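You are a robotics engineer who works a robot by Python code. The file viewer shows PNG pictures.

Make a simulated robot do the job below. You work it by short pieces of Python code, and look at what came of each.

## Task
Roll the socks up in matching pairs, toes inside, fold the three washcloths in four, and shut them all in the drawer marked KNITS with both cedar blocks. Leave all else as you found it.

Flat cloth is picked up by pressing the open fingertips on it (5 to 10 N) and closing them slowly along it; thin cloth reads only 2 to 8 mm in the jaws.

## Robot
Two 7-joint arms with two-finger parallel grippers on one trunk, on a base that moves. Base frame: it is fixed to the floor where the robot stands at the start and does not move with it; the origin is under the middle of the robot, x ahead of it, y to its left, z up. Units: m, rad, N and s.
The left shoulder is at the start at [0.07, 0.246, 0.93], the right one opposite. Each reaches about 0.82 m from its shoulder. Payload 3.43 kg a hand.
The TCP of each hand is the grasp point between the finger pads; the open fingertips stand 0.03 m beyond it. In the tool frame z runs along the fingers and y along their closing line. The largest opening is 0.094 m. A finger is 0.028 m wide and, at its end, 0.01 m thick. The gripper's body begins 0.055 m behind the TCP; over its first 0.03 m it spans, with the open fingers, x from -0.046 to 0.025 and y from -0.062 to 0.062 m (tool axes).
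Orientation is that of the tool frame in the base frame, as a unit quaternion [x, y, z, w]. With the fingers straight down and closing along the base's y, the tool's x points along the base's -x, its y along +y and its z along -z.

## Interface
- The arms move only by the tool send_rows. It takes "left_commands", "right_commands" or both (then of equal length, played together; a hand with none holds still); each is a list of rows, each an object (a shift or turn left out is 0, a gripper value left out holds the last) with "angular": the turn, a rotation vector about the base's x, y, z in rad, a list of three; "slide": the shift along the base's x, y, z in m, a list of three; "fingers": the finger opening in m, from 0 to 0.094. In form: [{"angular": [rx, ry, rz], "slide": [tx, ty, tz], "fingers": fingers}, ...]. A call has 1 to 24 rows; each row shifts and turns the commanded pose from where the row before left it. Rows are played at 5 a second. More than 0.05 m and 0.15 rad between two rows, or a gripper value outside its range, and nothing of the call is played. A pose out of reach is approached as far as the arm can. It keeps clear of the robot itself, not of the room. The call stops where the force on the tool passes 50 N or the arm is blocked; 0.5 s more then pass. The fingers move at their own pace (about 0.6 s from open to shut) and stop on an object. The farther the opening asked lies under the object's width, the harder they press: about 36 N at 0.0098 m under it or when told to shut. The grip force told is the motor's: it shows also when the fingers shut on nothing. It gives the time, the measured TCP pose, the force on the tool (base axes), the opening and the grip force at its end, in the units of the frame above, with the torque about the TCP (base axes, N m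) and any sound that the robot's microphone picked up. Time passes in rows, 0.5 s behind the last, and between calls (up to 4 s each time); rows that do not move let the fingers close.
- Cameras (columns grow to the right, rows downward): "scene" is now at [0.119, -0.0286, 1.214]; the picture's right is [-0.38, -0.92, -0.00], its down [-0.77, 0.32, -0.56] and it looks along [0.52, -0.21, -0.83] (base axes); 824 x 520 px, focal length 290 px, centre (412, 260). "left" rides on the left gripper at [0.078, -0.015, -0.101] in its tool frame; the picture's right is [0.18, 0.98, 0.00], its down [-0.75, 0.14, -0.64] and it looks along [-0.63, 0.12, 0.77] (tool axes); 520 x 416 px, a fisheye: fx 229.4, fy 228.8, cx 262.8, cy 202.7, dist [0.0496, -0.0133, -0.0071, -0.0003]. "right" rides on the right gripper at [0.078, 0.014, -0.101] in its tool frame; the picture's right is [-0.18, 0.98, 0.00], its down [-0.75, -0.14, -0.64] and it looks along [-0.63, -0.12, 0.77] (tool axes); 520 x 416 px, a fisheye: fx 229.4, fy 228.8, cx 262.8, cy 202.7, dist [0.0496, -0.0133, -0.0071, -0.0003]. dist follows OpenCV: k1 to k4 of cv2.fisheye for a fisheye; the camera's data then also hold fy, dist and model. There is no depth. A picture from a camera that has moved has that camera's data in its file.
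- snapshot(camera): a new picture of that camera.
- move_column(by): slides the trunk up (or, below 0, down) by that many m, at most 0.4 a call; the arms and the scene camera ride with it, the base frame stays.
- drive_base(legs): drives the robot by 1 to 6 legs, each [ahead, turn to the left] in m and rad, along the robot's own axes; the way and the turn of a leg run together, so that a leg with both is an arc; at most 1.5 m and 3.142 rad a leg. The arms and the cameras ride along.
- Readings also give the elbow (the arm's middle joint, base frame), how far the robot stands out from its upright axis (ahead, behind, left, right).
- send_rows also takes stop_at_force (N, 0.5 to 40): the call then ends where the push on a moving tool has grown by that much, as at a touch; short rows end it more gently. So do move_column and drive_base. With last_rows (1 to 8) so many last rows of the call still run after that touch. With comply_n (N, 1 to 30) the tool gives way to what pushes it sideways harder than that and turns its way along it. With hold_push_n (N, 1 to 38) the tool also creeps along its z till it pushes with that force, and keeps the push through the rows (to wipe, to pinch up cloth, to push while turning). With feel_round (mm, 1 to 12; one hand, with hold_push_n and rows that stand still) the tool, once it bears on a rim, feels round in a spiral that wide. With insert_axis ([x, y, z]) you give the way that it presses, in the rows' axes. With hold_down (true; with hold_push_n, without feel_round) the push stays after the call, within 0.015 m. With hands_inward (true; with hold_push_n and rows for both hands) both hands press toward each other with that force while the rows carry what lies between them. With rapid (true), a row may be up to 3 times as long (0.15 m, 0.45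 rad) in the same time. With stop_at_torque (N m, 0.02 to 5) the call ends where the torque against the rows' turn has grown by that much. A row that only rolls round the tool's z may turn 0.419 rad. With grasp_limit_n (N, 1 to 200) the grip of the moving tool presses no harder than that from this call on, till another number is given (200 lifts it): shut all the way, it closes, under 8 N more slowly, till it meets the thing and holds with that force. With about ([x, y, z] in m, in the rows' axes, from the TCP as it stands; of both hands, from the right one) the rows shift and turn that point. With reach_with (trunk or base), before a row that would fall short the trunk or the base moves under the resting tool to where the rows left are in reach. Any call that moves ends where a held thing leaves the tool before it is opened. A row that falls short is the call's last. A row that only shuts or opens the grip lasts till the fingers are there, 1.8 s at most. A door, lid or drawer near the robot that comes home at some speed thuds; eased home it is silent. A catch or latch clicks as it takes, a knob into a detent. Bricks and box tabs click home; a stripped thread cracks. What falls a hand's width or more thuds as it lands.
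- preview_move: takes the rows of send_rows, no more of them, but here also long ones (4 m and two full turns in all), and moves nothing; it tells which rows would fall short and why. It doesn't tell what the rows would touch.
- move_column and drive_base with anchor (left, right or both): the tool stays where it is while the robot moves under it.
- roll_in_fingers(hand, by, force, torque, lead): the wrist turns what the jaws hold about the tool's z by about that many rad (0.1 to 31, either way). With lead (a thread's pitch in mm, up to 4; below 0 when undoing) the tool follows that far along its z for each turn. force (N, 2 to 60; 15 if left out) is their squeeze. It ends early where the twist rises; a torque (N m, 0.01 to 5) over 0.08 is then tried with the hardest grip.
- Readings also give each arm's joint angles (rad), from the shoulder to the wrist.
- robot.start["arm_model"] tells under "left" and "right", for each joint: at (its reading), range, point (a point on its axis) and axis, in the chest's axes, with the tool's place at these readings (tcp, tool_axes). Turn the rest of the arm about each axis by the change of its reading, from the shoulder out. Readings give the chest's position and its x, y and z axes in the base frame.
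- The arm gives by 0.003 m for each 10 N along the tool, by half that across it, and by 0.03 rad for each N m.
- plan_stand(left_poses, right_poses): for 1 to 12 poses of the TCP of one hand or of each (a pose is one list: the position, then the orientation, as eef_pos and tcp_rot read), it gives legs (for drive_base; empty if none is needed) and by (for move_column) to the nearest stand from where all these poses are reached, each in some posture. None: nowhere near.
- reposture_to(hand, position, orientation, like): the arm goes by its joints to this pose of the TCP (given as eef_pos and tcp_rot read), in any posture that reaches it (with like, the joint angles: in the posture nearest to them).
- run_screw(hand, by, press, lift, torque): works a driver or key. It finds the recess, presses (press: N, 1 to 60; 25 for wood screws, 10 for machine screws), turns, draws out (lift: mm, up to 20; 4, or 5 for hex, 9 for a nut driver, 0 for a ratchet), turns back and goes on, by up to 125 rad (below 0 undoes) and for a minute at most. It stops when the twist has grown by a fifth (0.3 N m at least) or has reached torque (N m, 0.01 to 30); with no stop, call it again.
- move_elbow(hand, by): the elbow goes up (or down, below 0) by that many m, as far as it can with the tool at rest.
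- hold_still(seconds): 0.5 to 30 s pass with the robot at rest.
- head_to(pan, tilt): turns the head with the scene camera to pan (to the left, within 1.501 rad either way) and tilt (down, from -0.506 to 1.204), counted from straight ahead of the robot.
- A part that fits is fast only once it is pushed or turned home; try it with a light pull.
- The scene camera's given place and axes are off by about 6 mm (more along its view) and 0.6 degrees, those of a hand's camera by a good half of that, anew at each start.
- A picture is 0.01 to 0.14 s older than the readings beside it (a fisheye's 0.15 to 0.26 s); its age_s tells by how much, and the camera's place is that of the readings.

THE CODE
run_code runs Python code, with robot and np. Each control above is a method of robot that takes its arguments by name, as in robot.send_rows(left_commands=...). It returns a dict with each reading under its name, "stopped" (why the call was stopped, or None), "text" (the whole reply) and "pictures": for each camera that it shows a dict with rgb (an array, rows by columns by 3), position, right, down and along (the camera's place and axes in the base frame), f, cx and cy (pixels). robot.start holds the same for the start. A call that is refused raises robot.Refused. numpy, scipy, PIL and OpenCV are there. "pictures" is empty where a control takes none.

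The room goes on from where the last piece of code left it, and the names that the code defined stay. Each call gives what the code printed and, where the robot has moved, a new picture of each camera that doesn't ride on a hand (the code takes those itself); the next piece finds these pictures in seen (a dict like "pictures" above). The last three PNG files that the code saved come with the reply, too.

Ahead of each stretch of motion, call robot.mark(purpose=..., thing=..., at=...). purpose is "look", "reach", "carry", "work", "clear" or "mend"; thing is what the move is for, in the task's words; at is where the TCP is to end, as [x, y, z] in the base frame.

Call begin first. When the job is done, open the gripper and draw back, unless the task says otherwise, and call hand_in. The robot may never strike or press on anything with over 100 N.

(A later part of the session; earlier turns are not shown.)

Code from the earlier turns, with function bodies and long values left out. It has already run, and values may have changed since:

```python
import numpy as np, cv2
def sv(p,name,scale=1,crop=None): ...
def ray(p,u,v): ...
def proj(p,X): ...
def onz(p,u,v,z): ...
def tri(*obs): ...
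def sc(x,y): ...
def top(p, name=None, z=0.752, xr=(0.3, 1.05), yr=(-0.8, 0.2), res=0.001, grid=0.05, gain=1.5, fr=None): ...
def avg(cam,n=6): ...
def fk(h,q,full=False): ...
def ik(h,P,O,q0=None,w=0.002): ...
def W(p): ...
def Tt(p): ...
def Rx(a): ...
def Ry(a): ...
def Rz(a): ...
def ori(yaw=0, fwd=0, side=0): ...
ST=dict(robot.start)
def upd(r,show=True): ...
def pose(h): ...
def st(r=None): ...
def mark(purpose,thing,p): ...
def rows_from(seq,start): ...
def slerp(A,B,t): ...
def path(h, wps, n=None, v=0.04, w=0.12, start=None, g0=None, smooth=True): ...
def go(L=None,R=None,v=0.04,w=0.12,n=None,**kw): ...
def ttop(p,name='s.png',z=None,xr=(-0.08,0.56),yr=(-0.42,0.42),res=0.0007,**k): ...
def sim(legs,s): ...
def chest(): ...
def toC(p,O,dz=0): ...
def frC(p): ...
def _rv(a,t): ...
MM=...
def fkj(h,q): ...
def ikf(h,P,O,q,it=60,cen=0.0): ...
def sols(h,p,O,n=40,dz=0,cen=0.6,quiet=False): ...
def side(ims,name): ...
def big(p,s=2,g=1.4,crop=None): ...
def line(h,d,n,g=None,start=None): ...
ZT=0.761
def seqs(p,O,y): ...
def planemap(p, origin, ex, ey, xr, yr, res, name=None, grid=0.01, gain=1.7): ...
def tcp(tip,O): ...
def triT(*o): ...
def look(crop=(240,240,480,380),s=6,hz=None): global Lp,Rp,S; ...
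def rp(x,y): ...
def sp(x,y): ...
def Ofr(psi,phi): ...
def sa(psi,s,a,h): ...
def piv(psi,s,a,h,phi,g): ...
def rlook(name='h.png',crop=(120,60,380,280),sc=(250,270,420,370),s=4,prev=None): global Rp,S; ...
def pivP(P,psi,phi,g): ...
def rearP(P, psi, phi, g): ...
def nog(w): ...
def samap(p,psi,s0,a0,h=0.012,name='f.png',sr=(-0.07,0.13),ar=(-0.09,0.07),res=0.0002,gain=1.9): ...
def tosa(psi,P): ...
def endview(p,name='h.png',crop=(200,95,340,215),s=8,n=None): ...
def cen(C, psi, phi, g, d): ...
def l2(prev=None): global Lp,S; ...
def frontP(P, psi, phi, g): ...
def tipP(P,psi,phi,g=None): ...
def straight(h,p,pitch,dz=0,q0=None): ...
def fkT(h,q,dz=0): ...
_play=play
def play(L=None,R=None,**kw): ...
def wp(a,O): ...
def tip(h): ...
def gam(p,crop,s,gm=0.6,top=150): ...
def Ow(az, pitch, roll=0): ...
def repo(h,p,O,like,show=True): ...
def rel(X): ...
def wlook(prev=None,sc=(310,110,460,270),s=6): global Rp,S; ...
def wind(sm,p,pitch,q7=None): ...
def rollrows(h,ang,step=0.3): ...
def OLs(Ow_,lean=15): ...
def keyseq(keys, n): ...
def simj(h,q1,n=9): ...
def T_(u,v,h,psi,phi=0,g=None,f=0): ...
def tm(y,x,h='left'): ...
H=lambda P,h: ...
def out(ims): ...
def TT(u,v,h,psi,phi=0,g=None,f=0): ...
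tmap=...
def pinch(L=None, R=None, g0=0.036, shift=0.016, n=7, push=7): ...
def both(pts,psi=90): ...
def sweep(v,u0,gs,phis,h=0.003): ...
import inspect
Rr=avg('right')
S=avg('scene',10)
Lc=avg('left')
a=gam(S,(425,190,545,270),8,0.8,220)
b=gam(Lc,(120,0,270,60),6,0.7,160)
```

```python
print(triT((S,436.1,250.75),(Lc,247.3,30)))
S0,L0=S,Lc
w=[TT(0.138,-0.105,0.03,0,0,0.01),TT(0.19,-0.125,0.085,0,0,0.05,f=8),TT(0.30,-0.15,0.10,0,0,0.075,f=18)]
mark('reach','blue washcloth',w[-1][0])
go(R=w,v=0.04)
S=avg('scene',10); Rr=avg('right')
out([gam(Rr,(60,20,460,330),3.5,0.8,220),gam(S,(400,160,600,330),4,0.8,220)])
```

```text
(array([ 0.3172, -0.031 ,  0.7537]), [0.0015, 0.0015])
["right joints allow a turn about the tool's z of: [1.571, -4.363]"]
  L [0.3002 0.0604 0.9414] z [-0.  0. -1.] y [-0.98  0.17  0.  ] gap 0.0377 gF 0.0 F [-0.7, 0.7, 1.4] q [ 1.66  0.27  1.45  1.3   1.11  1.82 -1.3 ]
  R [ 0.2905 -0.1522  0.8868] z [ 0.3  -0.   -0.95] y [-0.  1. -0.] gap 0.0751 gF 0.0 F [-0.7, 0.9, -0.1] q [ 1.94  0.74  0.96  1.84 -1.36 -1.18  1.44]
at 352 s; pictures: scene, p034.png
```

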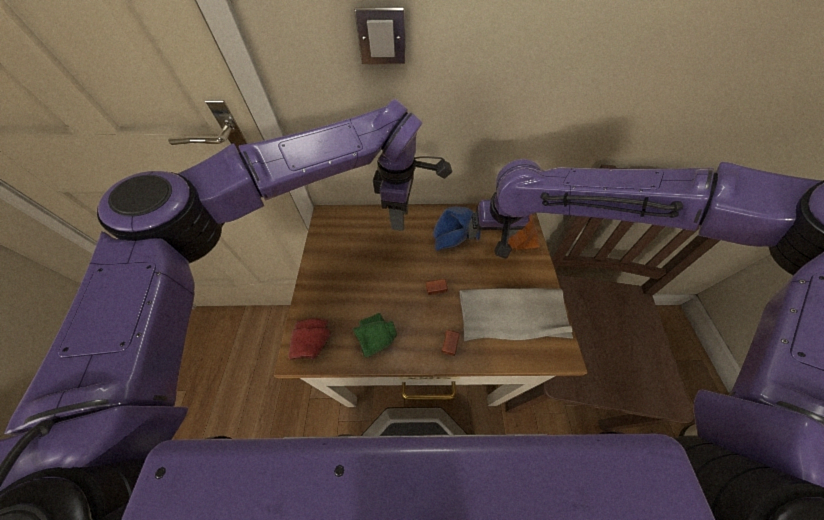

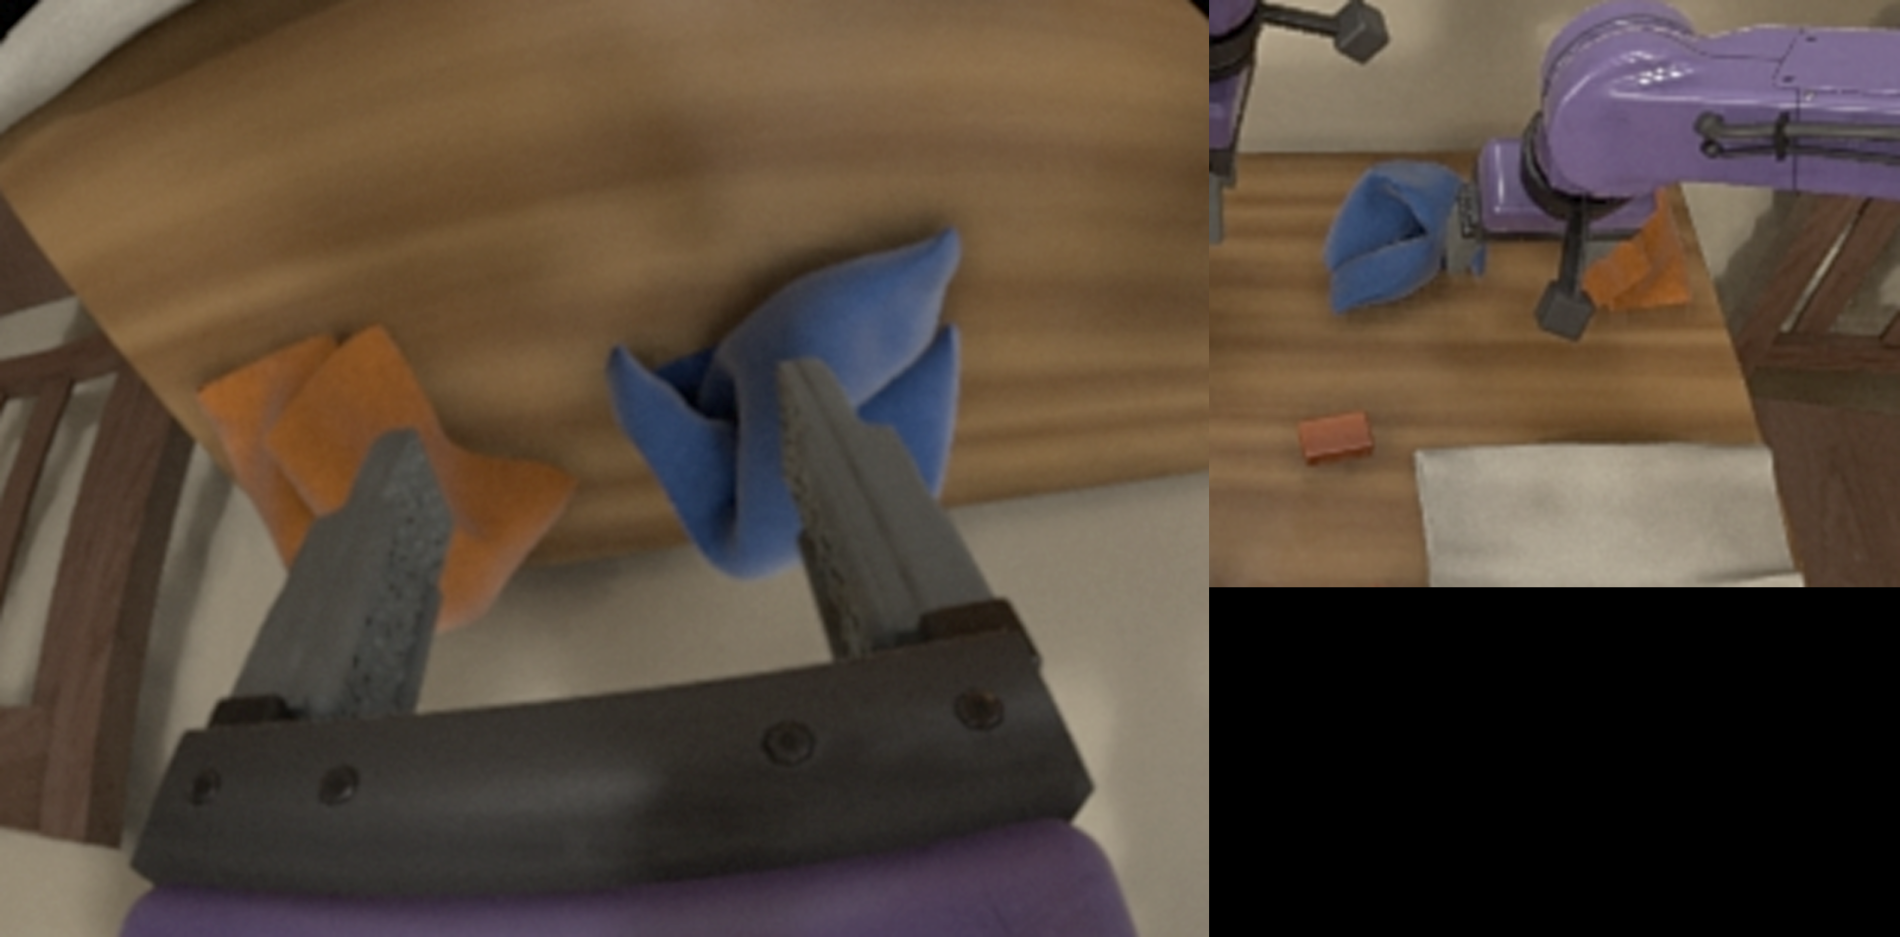

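```python
Rr=avg('right',12); R0=Rr
a=gam(Rr,(250,85,390,225),7,0.7,190)
b=gam(S0,(425,195,495,265),13,0.7,190)
out([a,b])
```

```text
at 352 s; pictures: p035.png
```

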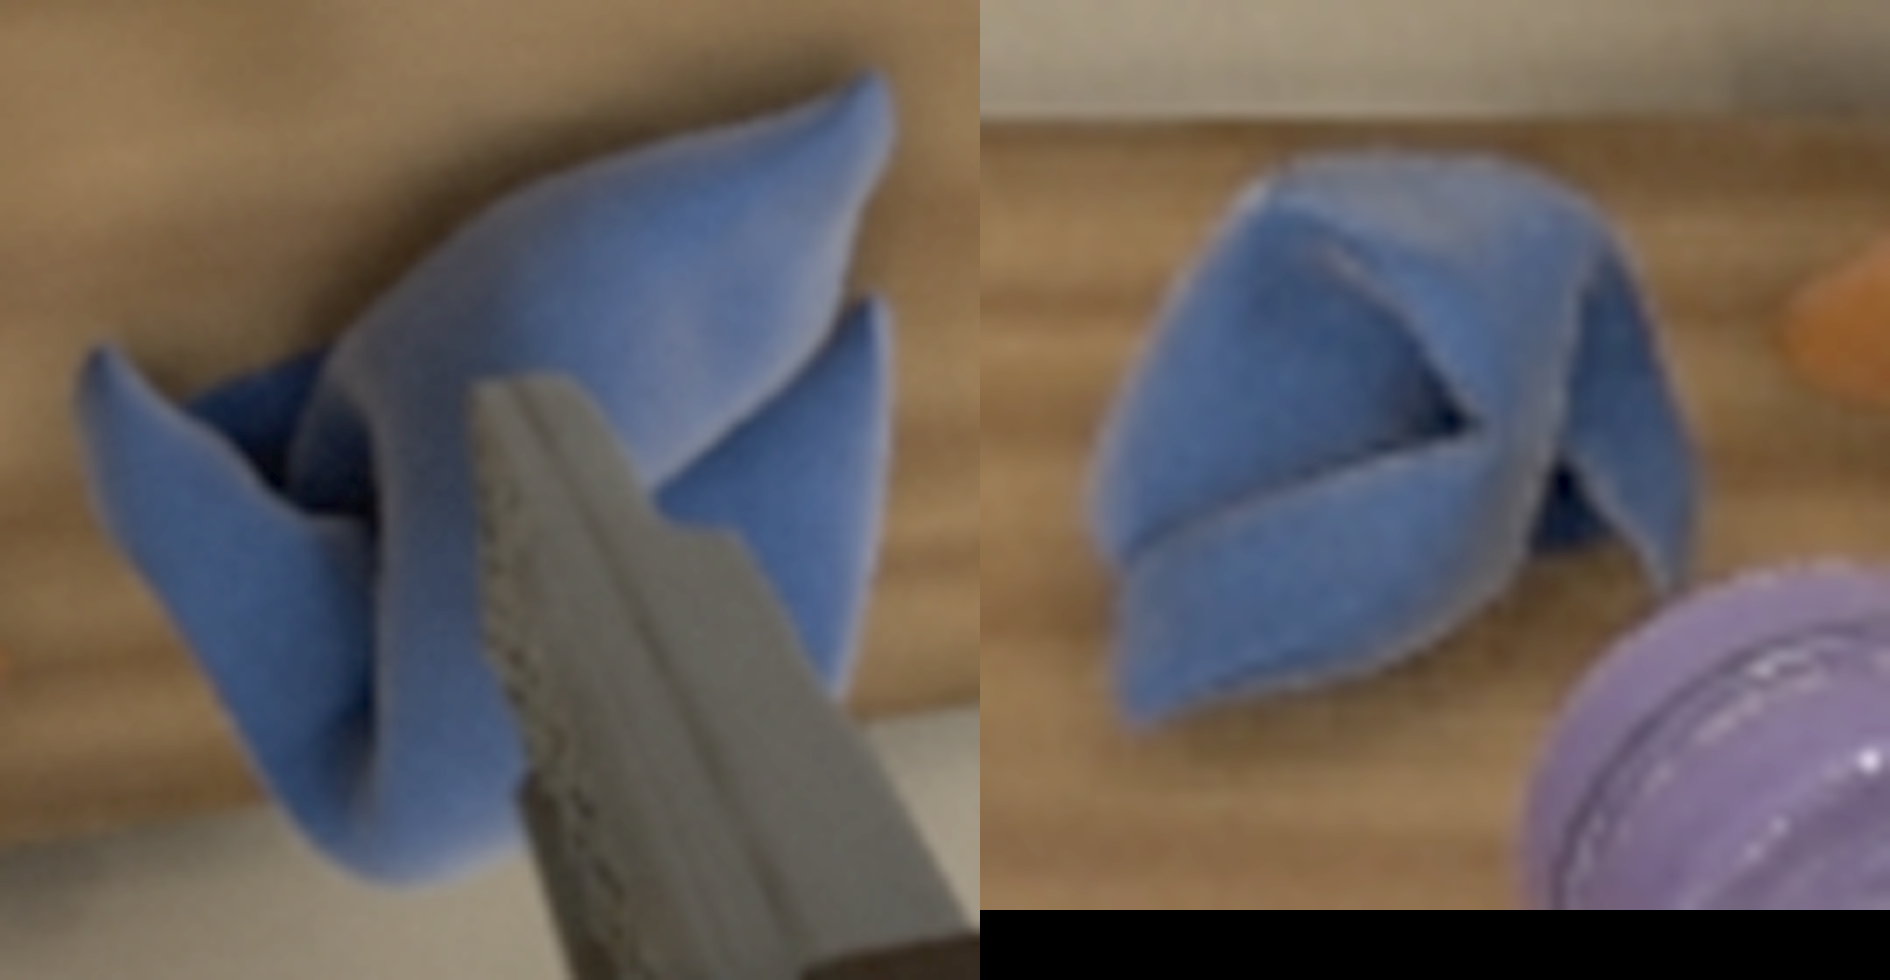

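```python
def r7(x,y): return (250+x/7-.5,85+y/7-.5)
def s13(x,y): return (425+(x-980)/13-.5,195+y/13-.5)
for nm,a,b in [('B',(103,345),(1668,595)),('A',(875,68),(1135,725)),('C',(875,295),(1120,570)),('notch',(310,515),(1565,455)),('top',(375,810),(1605,240)),('dark',(190,405),(1610,540))]:
    print(nm,triT((R0,*r7(*a)),(S0,*s13(*b))), Tt(onz(R0,*r7(*a),ZT+0.003)).round(3))
print(triT((R0,*r7(875,68)),(L0,247.3,30)),triT((R0,*r7(875,295)),(L0,214,30.7)))
out([planemap(R0,[0,0,ZT+0.003],[0,-1,0],[-1,0,0],(-0.02,0.36),(-0.52,-0.27),0.0003,grid=0.02,gain=1.5)])
```

```text
B (array([ 0.36  , -0.1539,  0.7493]), [0.0035, 0.0035]) [ 0.352 -0.154  0.764]
A (array([ 0.316 , -0.0328,  0.7612]), [0.0021, 0.0021]) [ 0.317 -0.034  0.764]
C (array([ 0.3499, -0.0311,  0.7722]), [0.0034, 0.0034]) [ 0.362 -0.026  0.764]
notch (array([ 0.3639, -0.1249,  0.7922]), [0.0031, 0.0031]) [ 0.398 -0.125  0.764]
top (array([ 0.3765, -0.1243,  0.8409]), [0.0001, 0.0001]) [ 0.499 -0.116  0.764]
dark (array([ 0.3679, -0.1407,  0.7587]), [0.0037, 0.0037]) [ 0.368 -0.142  0.764]
(array([ 0.3181, -0.0305,  0.7601]), [0.0016, 0.0016]) (array([ 0.3523, -0.0305,  0.7736]), [0.0011, 0.0011])
at 352 s; pictures: p036.png
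```

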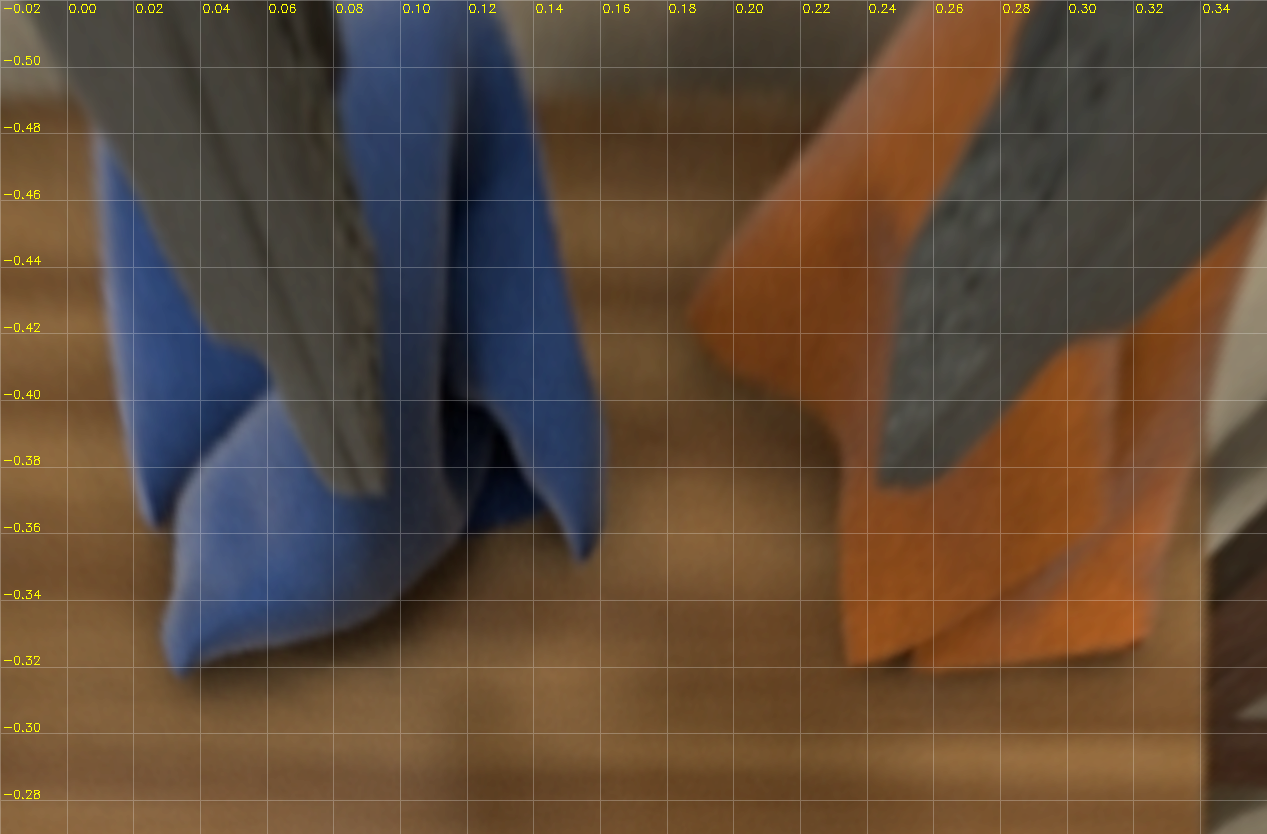

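```python
w=[TT(0.322,-0.150,0.03,0,0,0.036,f=36)]
mark('reach','blue washcloth',w[-1][0])
go(R=w,v=0.03,w=0.1)
R1=avg('right',10)
out([gam(R1,(110,40,430,300),5,0.7,190)])
```

```text
["right joints allow a turn about the tool's z of: [1.222, -6.283]"]
  L [0.3001 0.0604 0.9413] z [-0.  0. -1.] y [-0.98  0.17  0.  ] gap 0.0377 gF 0.0 F [0.0, 0.4, 1.3] q [ 1.66  0.27  1.45  1.3   1.11  1.82 -1.3 ]
  R [ 0.3042 -0.1494  0.8149] z [ 0.59 -0.   -0.81] y [ 0.  1. -0.] gap 0.0362 gF 0.0 F [0.1, 1.0, 0.3] q [ 1.74  0.73  0.9   1.88 -2.12 -1.01  1.87]
at 353 s; pictures: scene, p037.png
```

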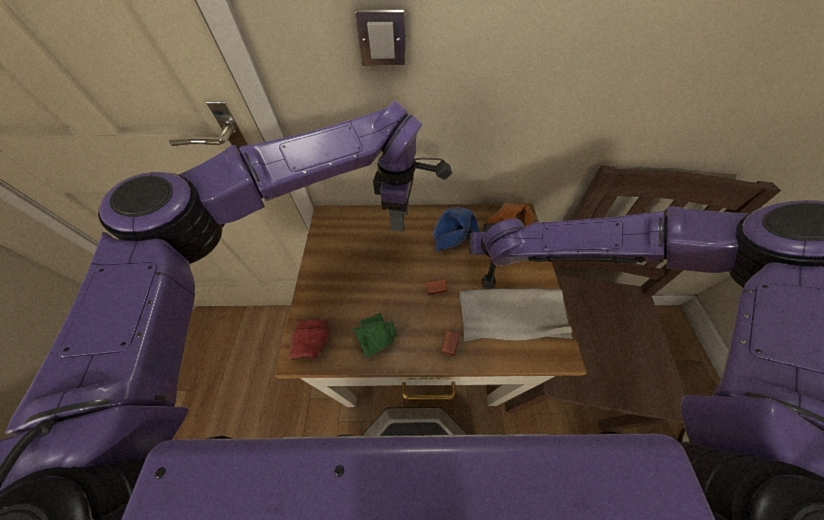

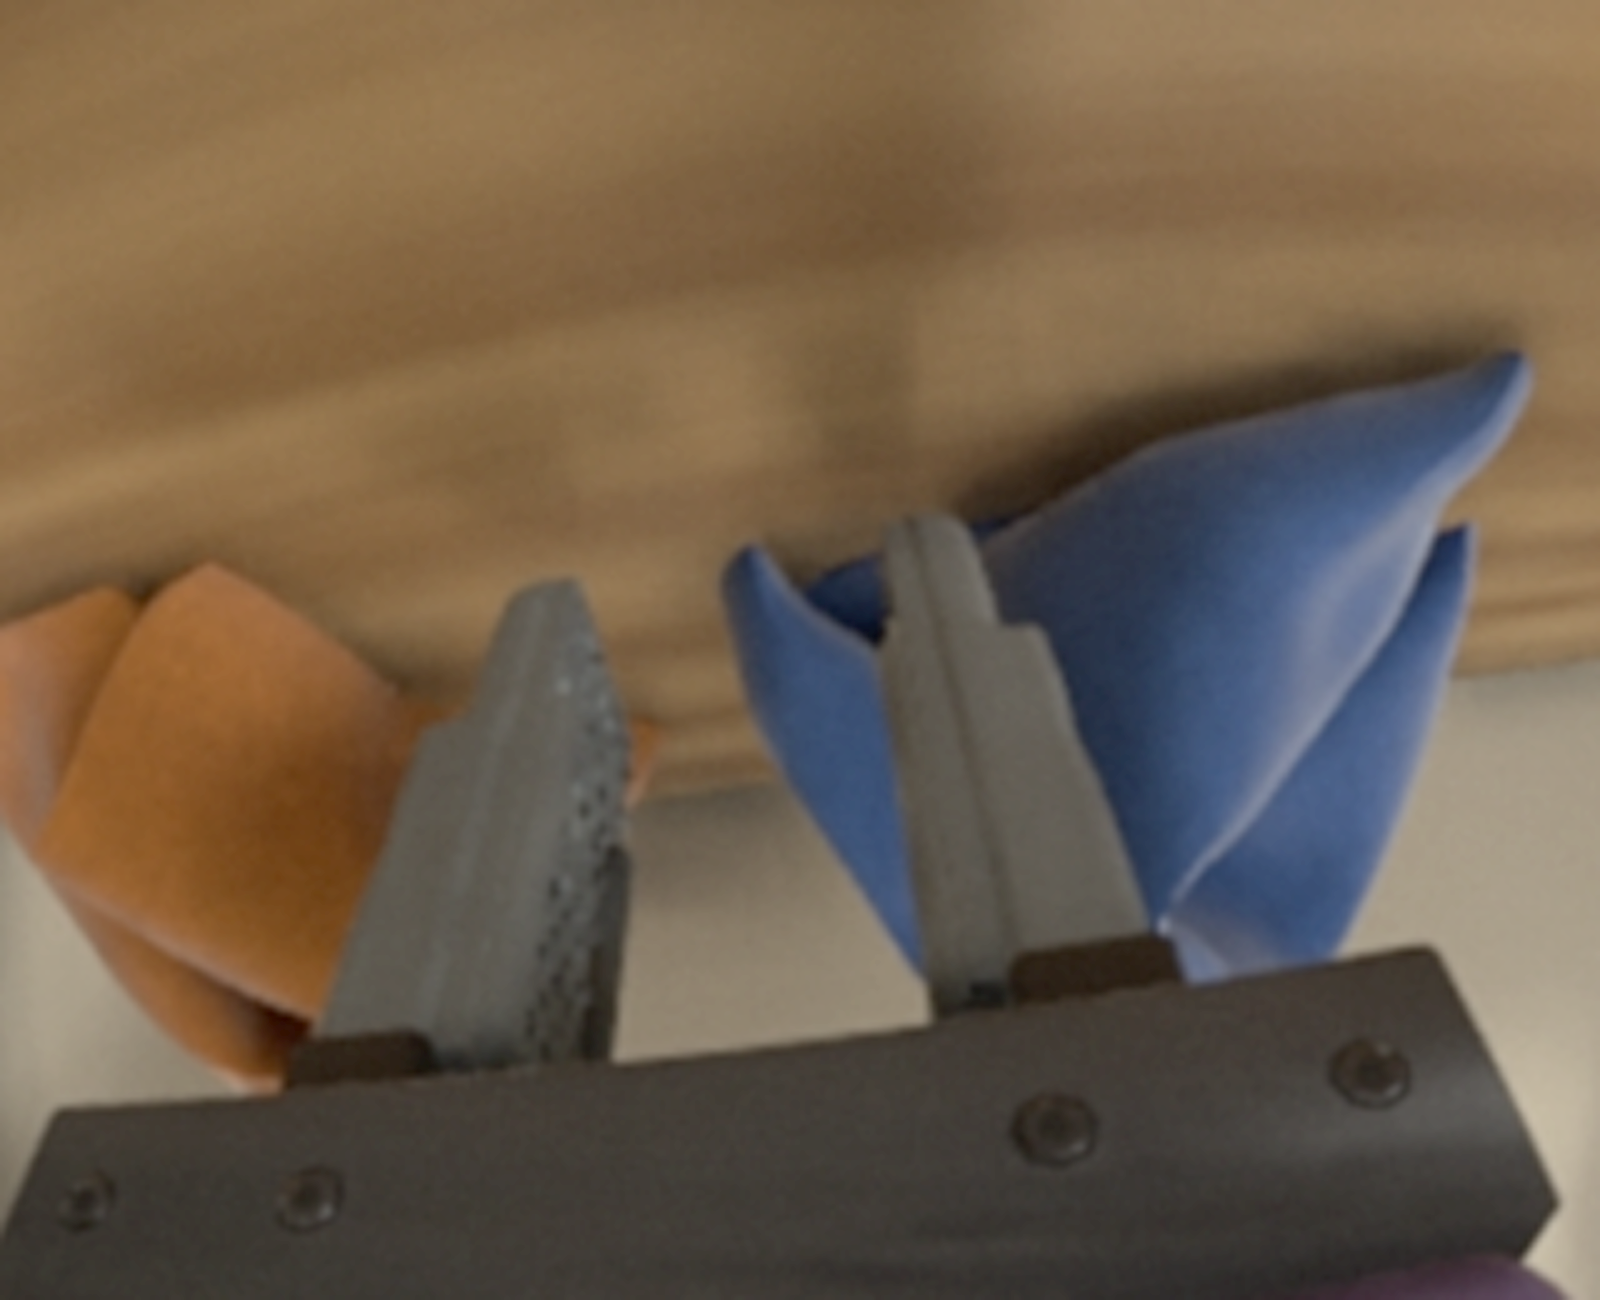

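```python
print(triT((R0,*r7(103,345)),(R1,259.9,148.5)), Tt(onz(R1,259.9,148.5,ZT+0.003)))
w=[TT(0.350,-0.153,0.0125,0,0,0.031,f=36),TT(0.370,-0.153,0.0105,0,0,0.030,f=36)]
mark('reach','blue washcloth',w[-1][0])
a=path('right',w,v=0.018)
a+= [(a[-1][0],a[-1][1],0.0)]
play(R=a)
R2=avg('right',6)
out([gam(R2,(110,40,430,300),4,0.7,190)])
wr=[TT(0.35,-0.14,0.10,0,0,None,f=30),TT(0.27,-0.04,0.35,0,0,None,f=20)]
O=Ow(-55,20,0); wl=[(tcp([0.19,0.17,ZT+0.19],O),O,0.05)]
go(L=wl,R=wr,preview=True)
```

```text
(array([ 0.3574, -0.1538,  0.7575]), [0.0008, 0.0008]) [ 0.34544901 -0.15169302  0.764     ]
["right joints allow a turn about the tool's z of: [1.396, -6.109]"]
  L [0.3002 0.0604 0.9414] z [-0.  0. -1.] y [-0.98  0.17  0.  ] gap 0.0377 gF 0.0 F [0.1, 0.7, 1.1] q [ 1.66  0.27  1.45  1.3   1.11  1.82 -1.3 ]
  R [ 0.3528 -0.1526  0.7956] z [ 0.59  0.   -0.81] y [-0.  1.  0.] gap 0.0026 gF 36.2 F [-0.4, 0.2, 0.3] q [ 1.68  0.63  0.9   1.65 -2.09 -0.87  1.74]
every row is in reach
at 355 s; pictures: scene, p038.png
```

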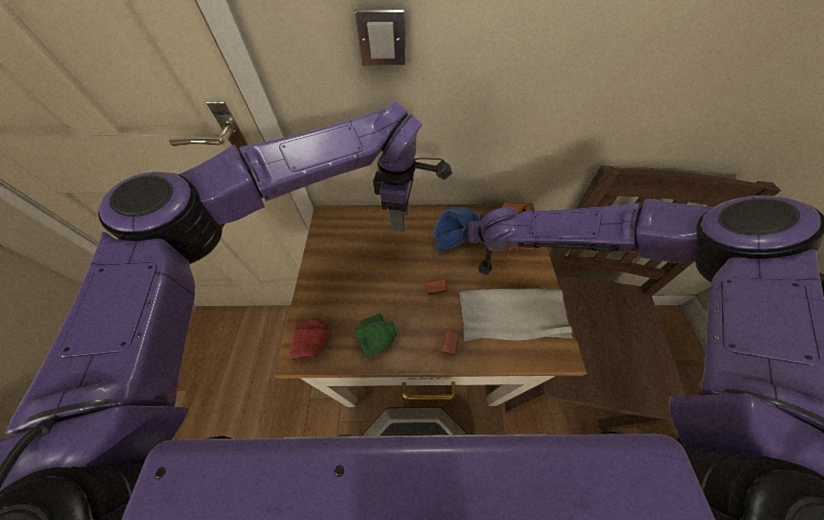

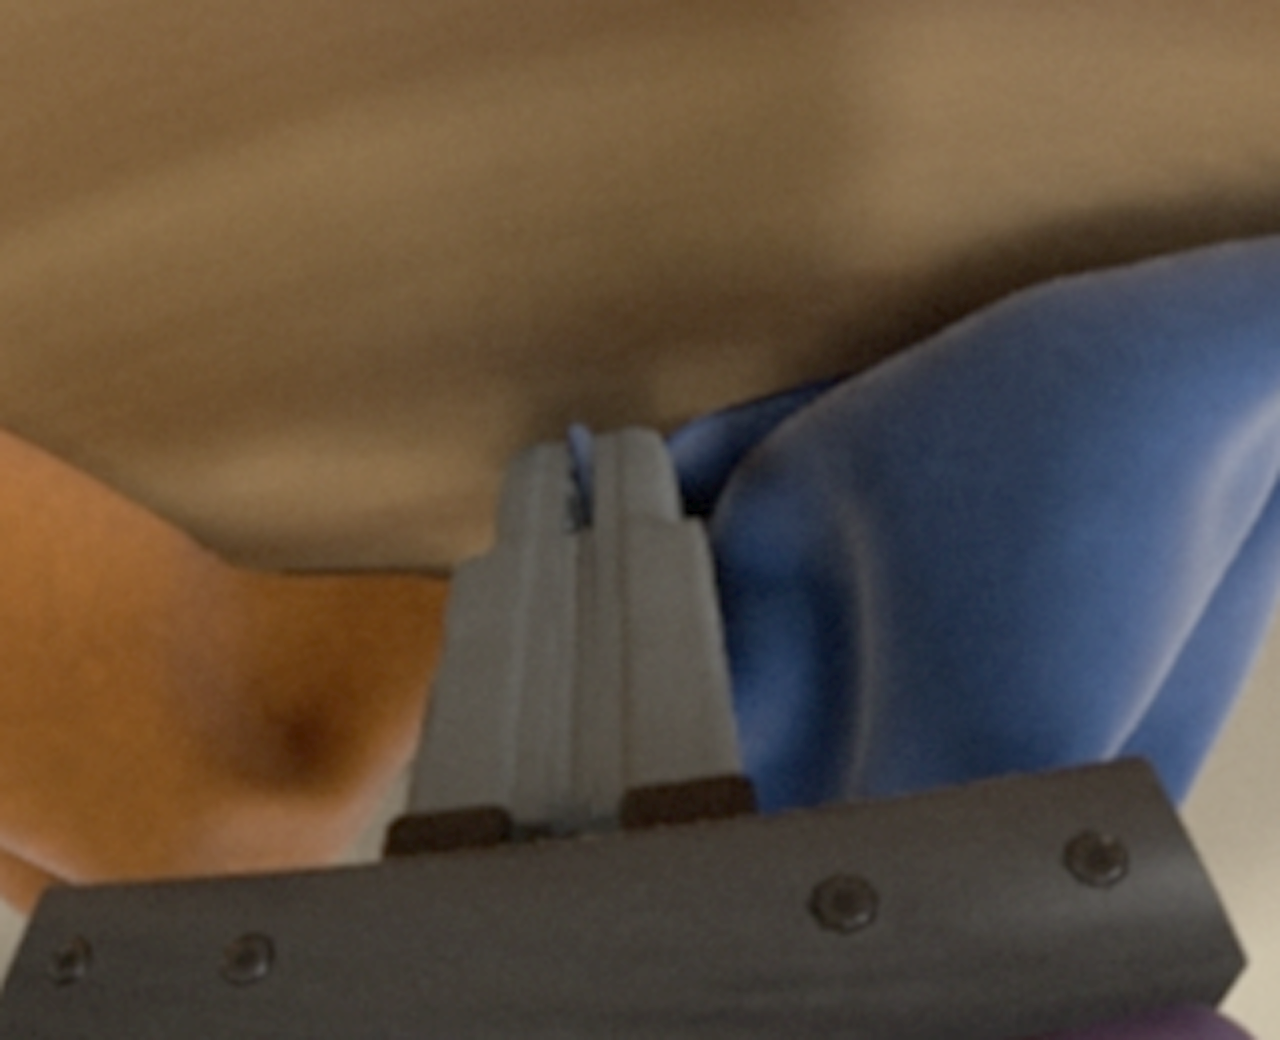

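```python
wr=[TT(0.362,-0.14,0.12,0,0,None,f=30),TT(0.29,-0.02,0.35,0,0,None,f=20)]
O=Ow(-55,18,0); wl=[(tcp([0.20,0.17,ZT+0.19],O),O,0.05)]
mark('work','blue washcloth: lift to hang',wr[-1][0])
go(L=wl,R=wr,v=0.035)
S=avg('scene',8); Lc=avg('left',8); Rr=avg('right',4)
out([gam(S,(340,90,540,290),4.5,0.75,200),gam(Lc,(110,0,430,330),3,0.75,200)])
```

```text
["left joints allow a turn about the tool's z of: [2.269, -4.014]", "right joints allow a turn about the tool's z of: [2.269, -5.236]"]
  L [0.1837 0.1929 0.9608] z [ 0.55 -0.78 -0.31] y [-0.82 -0.57  0.  ] gap 0.0499 gF 0.1 F [-0.2, -0.1, -0.8] q [ 0.76  1.53  1.99  2.37  2.11  0.13 -0.92]
  R [ 0.2796 -0.0203  1.1394] z [ 0.34  0.   -0.94] y [-0.  1. -0.] gap 0.0026 gF 36.4 F [0.1, 1.5, -0.7] q [ 2.32  0.39  1.19  1.58 -0.7  -1.63  1.56]
at 360 s; pictures: scene, p039.png
```

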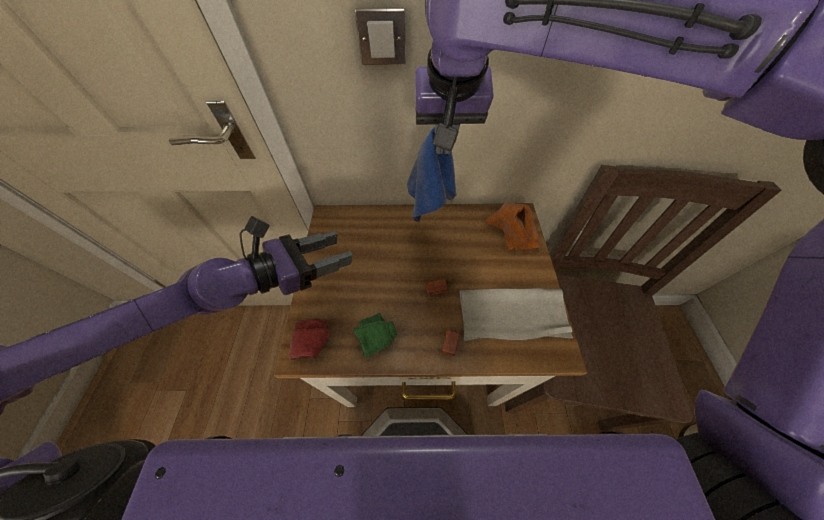

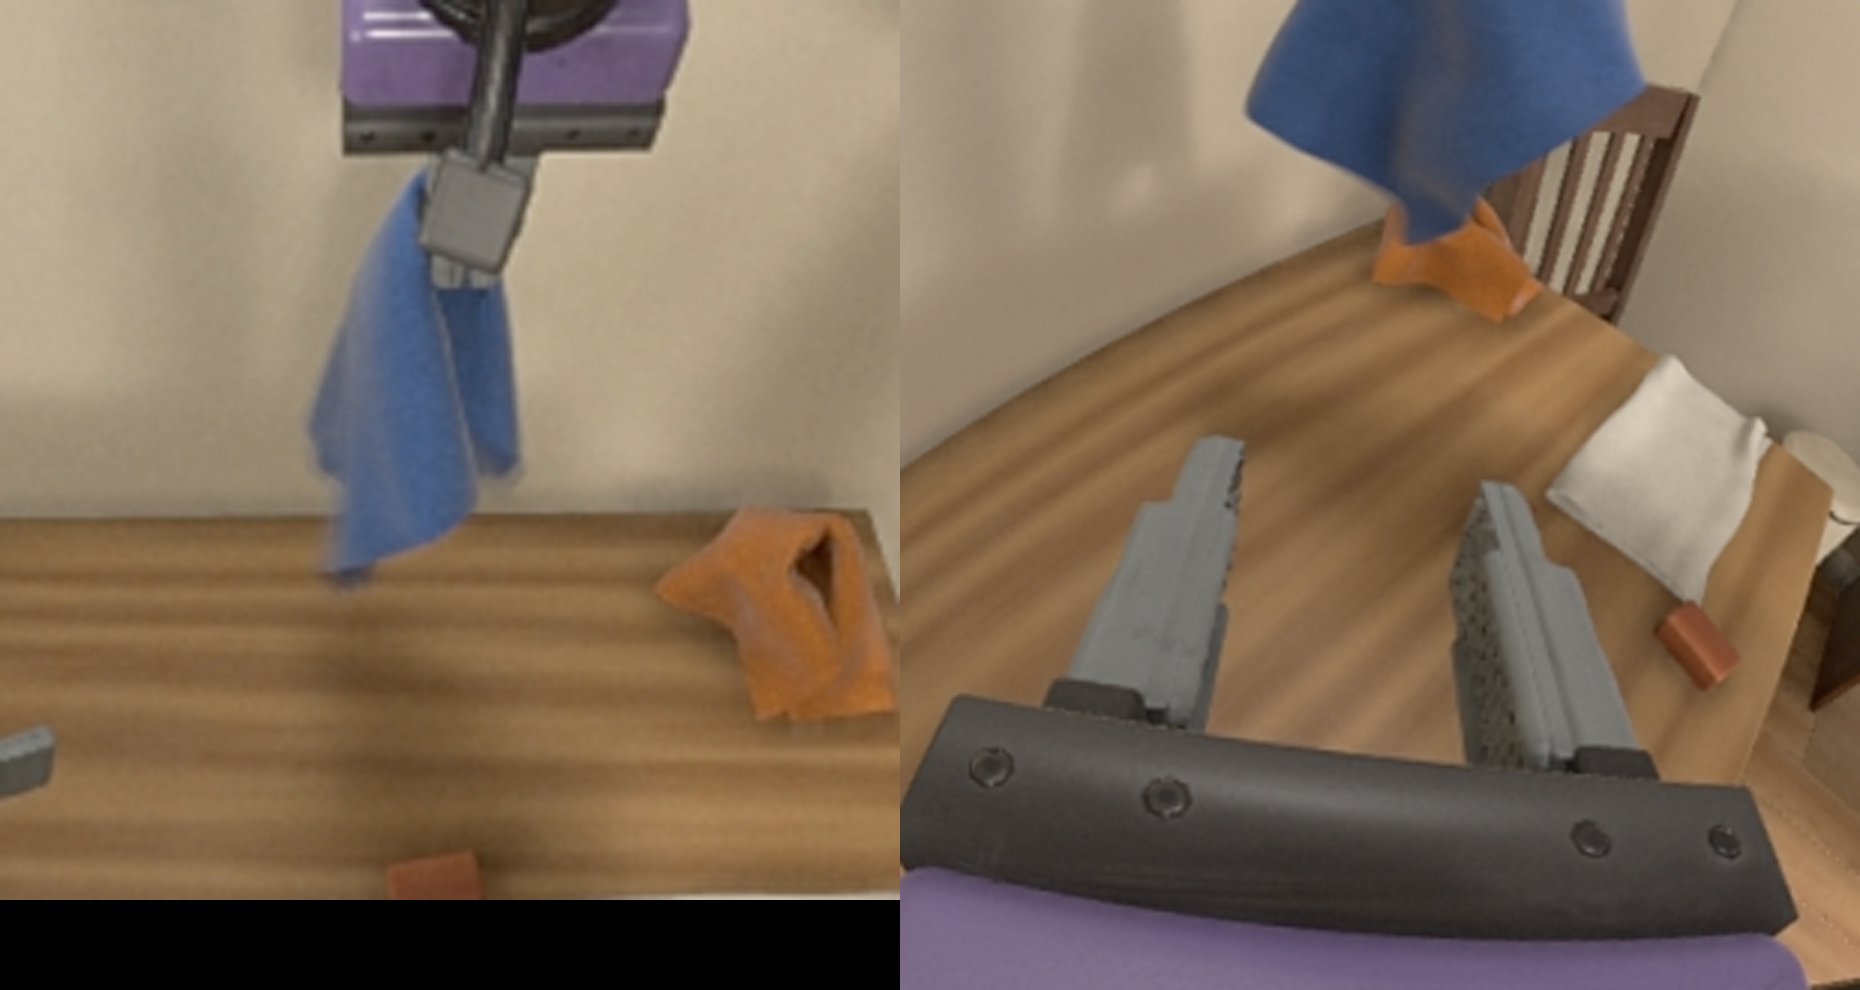

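```python
S=avg('scene',8); Lc=avg('left',8); Rr=avg('right',6)
out([gam(S,(390,110,480,235),7,0.75,200),gam(Lc,(200,0,380,110),5,0.75,200)])
out([gam(Rr,(60,0,460,330),3,0.75,200)])
```

```text
at 360 s; pictures: p040.png, p041.png
```

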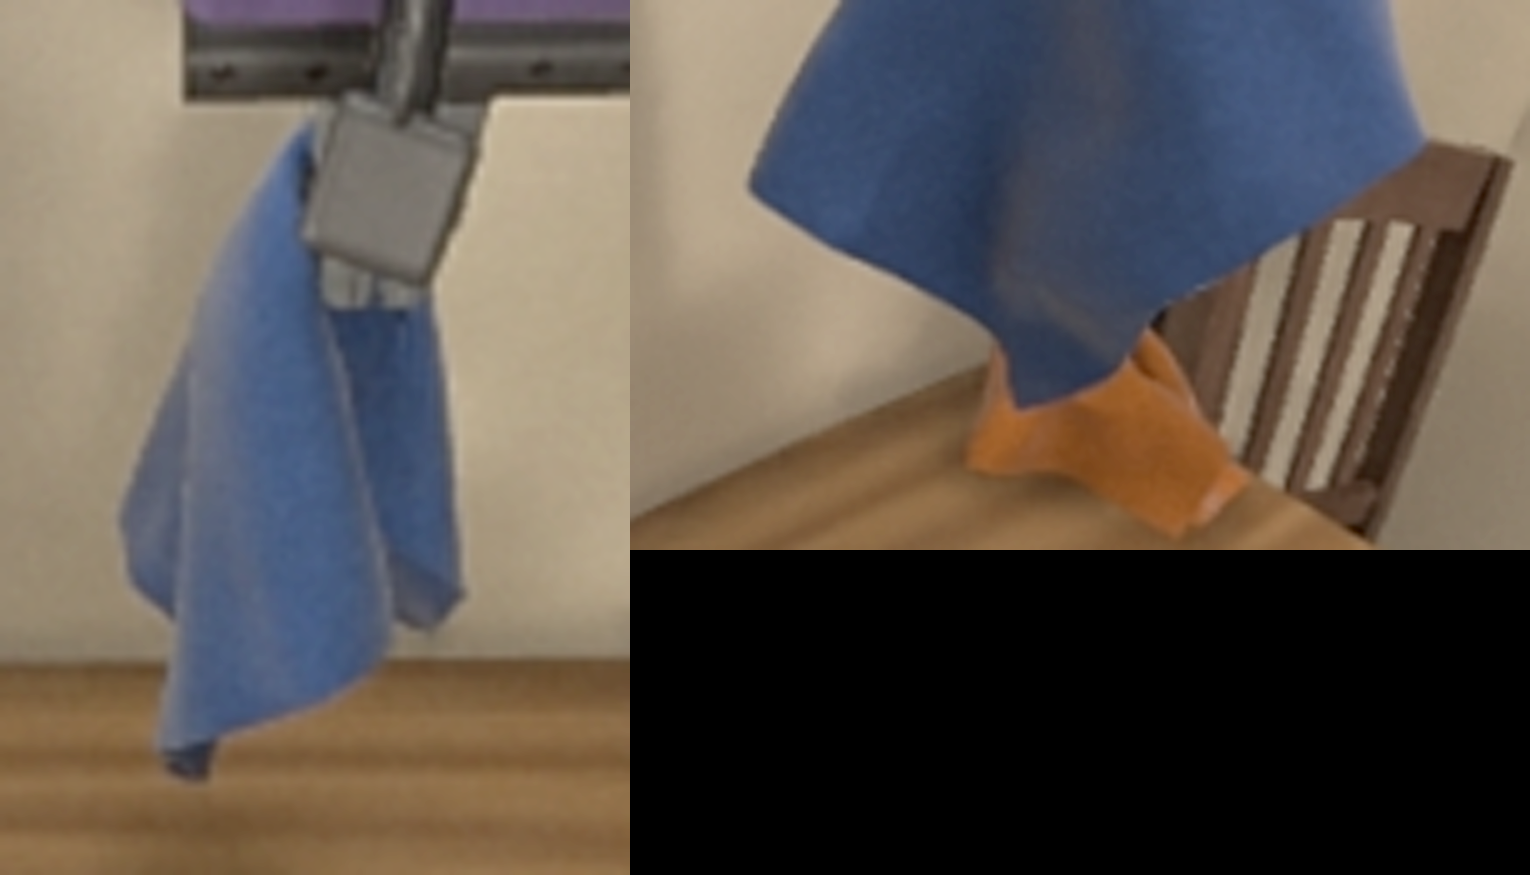

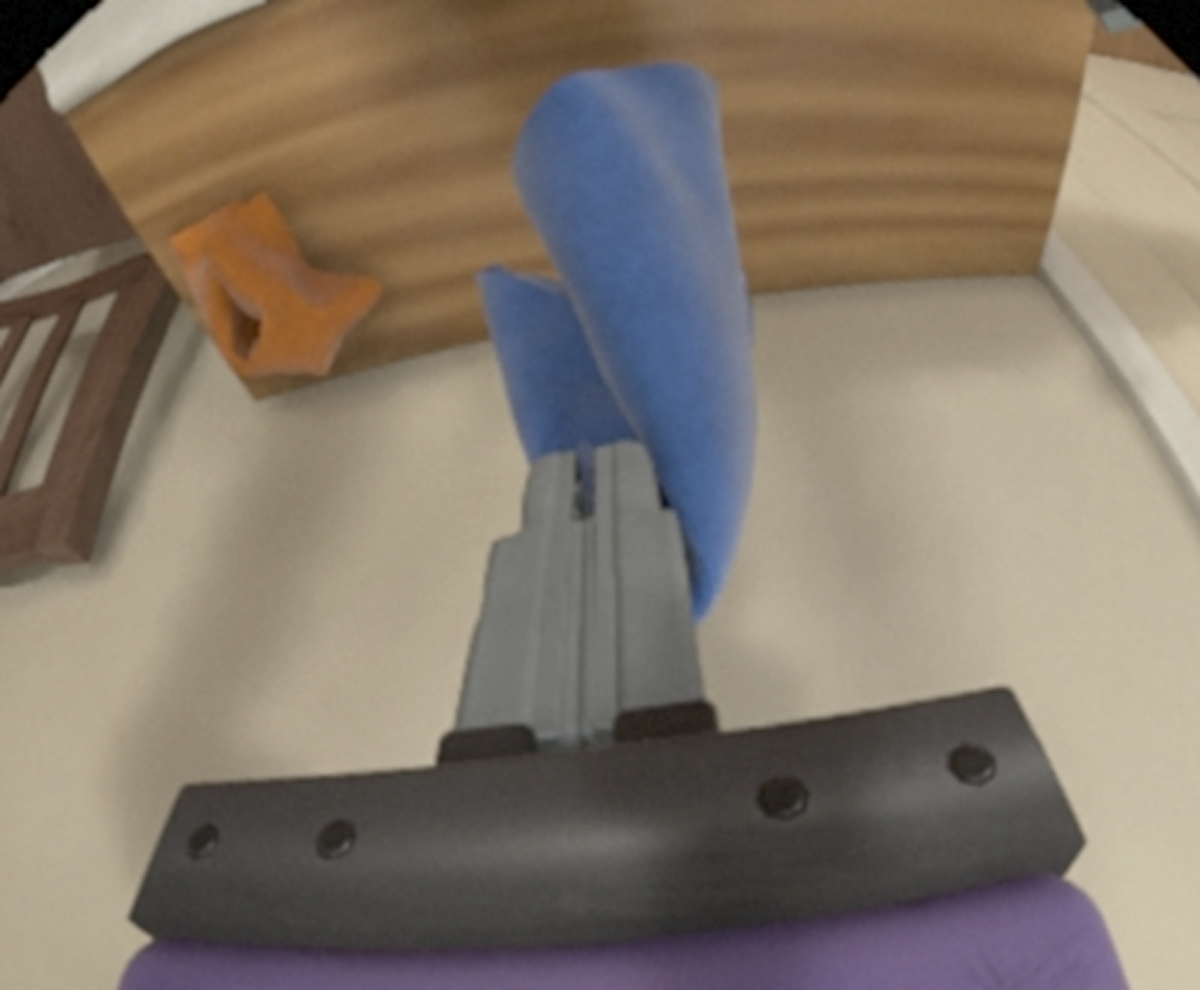

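```python
def s7(x,y): return (390+x/7-.5,110+y/7-.5)
def l5(x,y): return (200+(x-630)/5-.5,y/5-.5)
def r3(x,y): return (60+x/3-.5,y/3-.5)
G=tip('right'); print(G)
def tt(nm,*o):
    X,e=triT(*o); print(nm,X,e,'h %.3f'%(X[2]-ZT),'dist %.3f'%np.linalg.norm(X-G)); return X
tt('P1a',(S,*s7(120,525)),(Lc,*l5(750,187)))
tt('P1b',(S,*s7(128,580)),(Lc,*l5(750,187)))
tt('P2a',(S,*s7(205,780)),(Lc,*l5(1020,408)))
tt('P2b',(S,*s7(165,770)),(Lc,*l5(1020,408)))
tt('P2c',(S,*s7(162,745)),(Lc,*l5(1000,290)))
tt('P3',(S,*s7(388,655)),(Lc,*l5(1425,142)))
tt('P3r',(S,*s7(388,655)),(Rr,*r3(570,75)))
tt('P3r2',(Lc,*l5(1425,142)),(Rr,*r3(570,75)))
tt('P4',(S,*s7(465,595)),(Rr,*r3(490,268)))
tt('P4b',(S,*s7(430,630)),(Rr,*r3(490,268)))
tt('P5',(S,*s7(165,750)),(Rr,*r3(690,65)))
```

```text
[ 0.28984483 -0.02026455  1.11120927]
P1a [0.3582 0.0471 0.9629] [0.0054, 0.0054] h 0.202 dist 0.177
P1b [0.3494 0.0474 0.9588] [0.0138, 0.0138] h 0.198 dist 0.177
P2a [0.2858 0.0189 0.9227] [0.0041, 0.0041] h 0.162 dist 0.193
P2b [0.2803 0.0314 0.9311] [0.0022, 0.0022] h 0.170 dist 0.188
P2c [0.2836 0.0342 0.9534] [0.0119, 0.0119] h 0.192 dist 0.167
P3 [ 0.2335 -0.026   1.0231] [0.0028, 0.0028] h 0.262 dist 0.105
P3r [ 0.2177 -0.0173  1.0447] [0.0055, 0.0055] h 0.284 dist 0.098
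P3r2 [ 0.2263 -0.0124  1.0231] [0.0015, 0.0015] h 0.262 dist 0.109
P4 [ 0.3011 -0.057   0.9815] [0.0004, 0.0004] h 0.221 dist 0.135
P4b [ 0.3137 -0.0565  0.9568] [0.0065, 0.0065] h 0.196 dist 0.160
P5 [0.2414 0.0272 0.9795] [0.0047, 0.0047] h 0.219 dist 0.148
at 360 s; pictures: none, as the robot has not moved
```

```python
for h in ('left','right'): print(h,MM[h]['lo'].round(2),MM[h]['hi'].round(2))
qL=np.array(ST['left_joint angles']); qR=np.array(ST['right_joint angles'])
def track(h,wps,q=None,start=None,cen=0.6,v=0.03,w=0.1):
    q=np.array(ST[h+'_joint angles']) if q is None else q; worst=0;mm=9
    for p,O,g in path(h,wps,v=v,w=w,start=start):
        P,OO=toC(p,O,0); q,e,ps=ikf(h,P,OO,q,30,cen); worst=max(worst,e); mm=min(mm,(q-MM[h]['lo']).min(),(MM[h]['hi']-q).min())
    print(h,'err %.4f margin %.2f'%(worst,mm),q.round(2),'elbow',frC(ps[3]).round(2),'wrist',frC(ps[5]).round(2)); return q
for az in (20,0,-20,-40,-60):
  for pt in (-20,-35):
    O=Ow(az,pt,0); print(az,pt,end=' '); track('left',[(tcp([0.27,0.0,ZT+0.22],O),O,None)])
for yaw in (-45,-65,60,90,115):
    print(yaw,end=' ');track('right',[TT(0.30,0.0,0.40,yaw,0,None,f=20)])
```

```text
left [-1.15 -0.4  -2.57  0.03 -2.86 -2.86 -3.  ] [2.97 2.57 2.57 2.51 2.86 2.86 3.  ]
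right [-1.15 -0.4  -2.57  0.03 -2.86 -2.86 -3.  ] [2.97 2.57 2.57 2.51 2.86 2.86 3.  ]
20 -20 left err 0.0004 margin 0.06 [ 0.65  0.01  1.77  1.54 -2.    2.09  0.73] elbow [-0.    0.26  0.9 ] wrist [ 0.08 -0.07  0.91]
20 -35 left err 0.0008 margin 0.08 [ 0.51 -0.03  1.91  1.36  2.03 -1.87 -0.95] elbow [-0.04  0.24  0.88] wrist [ 0.1  -0.06  0.85]
0 -20 left err 0.0009 margin 0.09 [ 0.82  0.28  1.59  1.8  -1.68  1.86  1.02] elbow [0.03 0.33 0.93] wrist [ 0.06 -0.    0.91]
0 -35 left err 0.0005 margin 0.11 [ 0.54  0.21  1.84  1.6   1.96 -1.57 -0.91] elbow [-0.03  0.31  0.88] wrist [ 0.09 -0.    0.85]
-20 -20 left err 0.0011 margin 0.12 [ 0.59  0.48  1.84  1.94  2.2  -1.15 -1.09] elbow [-0.03  0.39  0.91] wrist [0.08 0.07 0.91]
-20 -35 left err 0.0002 margin 0.14 [ 0.67  0.42  1.72  1.72  1.92 -1.35 -0.7 ] elbow [-0.01  0.37  0.91] wrist [0.1  0.06 0.85]
-40 -20 left err 0.0000 margin 0.15 [ 0.9   0.69  1.6   1.96  2.04 -0.93 -0.67] elbow [0.   0.44 0.98] wrist [0.11 0.13 0.91]
-40 -35 left err 0.0000 margin 0.15 [ 0.85  0.57  1.58  1.73  1.76 -1.19 -0.32] elbow [0.01 0.41 0.96] wrist [0.13 0.12 0.85]
-60 -20 left err 0.0000 margin 0.04 [ 0.23  0.41  2.52  1.83  2.39  0.44 -2.05] elbow [-0.1   0.38  0.87] wrist [0.17 0.18 0.91]
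-60 -35 left err 0.0122 margin 0.00 [ 0.19  0.23  2.57  1.63  2.59  0.79 -2.53] elbow [-0.11  0.33  0.85] wrist [0.18 0.15 0.85]
-45 right err 0.0000 margin 0.41 [ 2.41  0.01  1.03  1.11 -0.31 -1.99  2.3 ] elbow [ 0.02 -0.19  1.33] wrist [0.25 0.05 1.37]
-65 right err 0.0000 margin 0.25 [ 2.43 -0.15  0.83  0.92 -0.03 -2.11  2.57] elbow [ 0.01 -0.15  1.33] wrist [0.27 0.07 1.37]
60 right err 0.0000 margin 0.70 [ 2.15  0.43  1.44  1.32 -0.5  -1.76  0.42] elbow [ 0.05 -0.31  1.28] wrist [ 0.26 -0.07  1.37]
90 right err 0.0000 margin 0.70 [ 2.15  0.35  1.37  1.13 -0.23 -1.88 -0.16] elbow [ 0.05 -0.28  1.28] wrist [ 0.3  -0.08  1.37]
115 right err 0.0000 margin 0.60 [ 2.17  0.2   1.22  0.89  0.07 -2.09 -0.59] elbow [ 0.06 -0.24  1.28] wrist [ 0.33 -0.07  1.37]
at 360 s; pictures: none, as the robot has not moved
```

```python
wr=[TT(0.27,-0.01,0.43,-45,0,None,f=20)]
O=Ow(-20,-30,0); P=np.array([0.297,0.027,ZT+0.244])-0.065*O[:,2]
wl=[(tcp(P,O),O,0.05)]
track('left',wl);track('right',wr)
go(L=wl,R=wr,preview=True)
for p,Oo,g in path('left',wl): print((p+0.03*Oo[:,2]).round(3),(p-0.19*Oo[:,2]).round(3))
```

```text
left err 0.0001 margin 0.13 [ 0.62  0.62  1.71  1.94  1.99 -1.34 -0.76] elbow [-0.03  0.43  0.93] wrist [0.07 0.11 0.86]
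right err 0.0000 margin 0.45 [ 2.51  0.07  1.04  1.21 -0.23 -2.04  2.34] elbow [-0.   -0.21  1.35] wrist [0.22 0.04 1.4 ]
every row is in reach
[0.203 0.162 0.953] [0.075 0.331 1.011]
[0.209 0.148 0.955] [0.067 0.311 0.994]
[0.215 0.133 0.957] [0.06  0.289 0.976]
[0.22  0.119 0.96 ] [0.055 0.265 0.958]
[0.225 0.106 0.962] [0.053 0.24  0.939]
[0.23  0.092 0.965] [0.052 0.213 0.921]
[0.234 0.079 0.967] [0.053 0.185 0.904]
[0.239 0.066 0.969] [0.056 0.157 0.886]
[0.242 0.053 0.971] [0.062 0.127 0.87 ]
[0.244 0.046 0.972] [0.065 0.111 0.862]
at 360 s; pictures: scene
```

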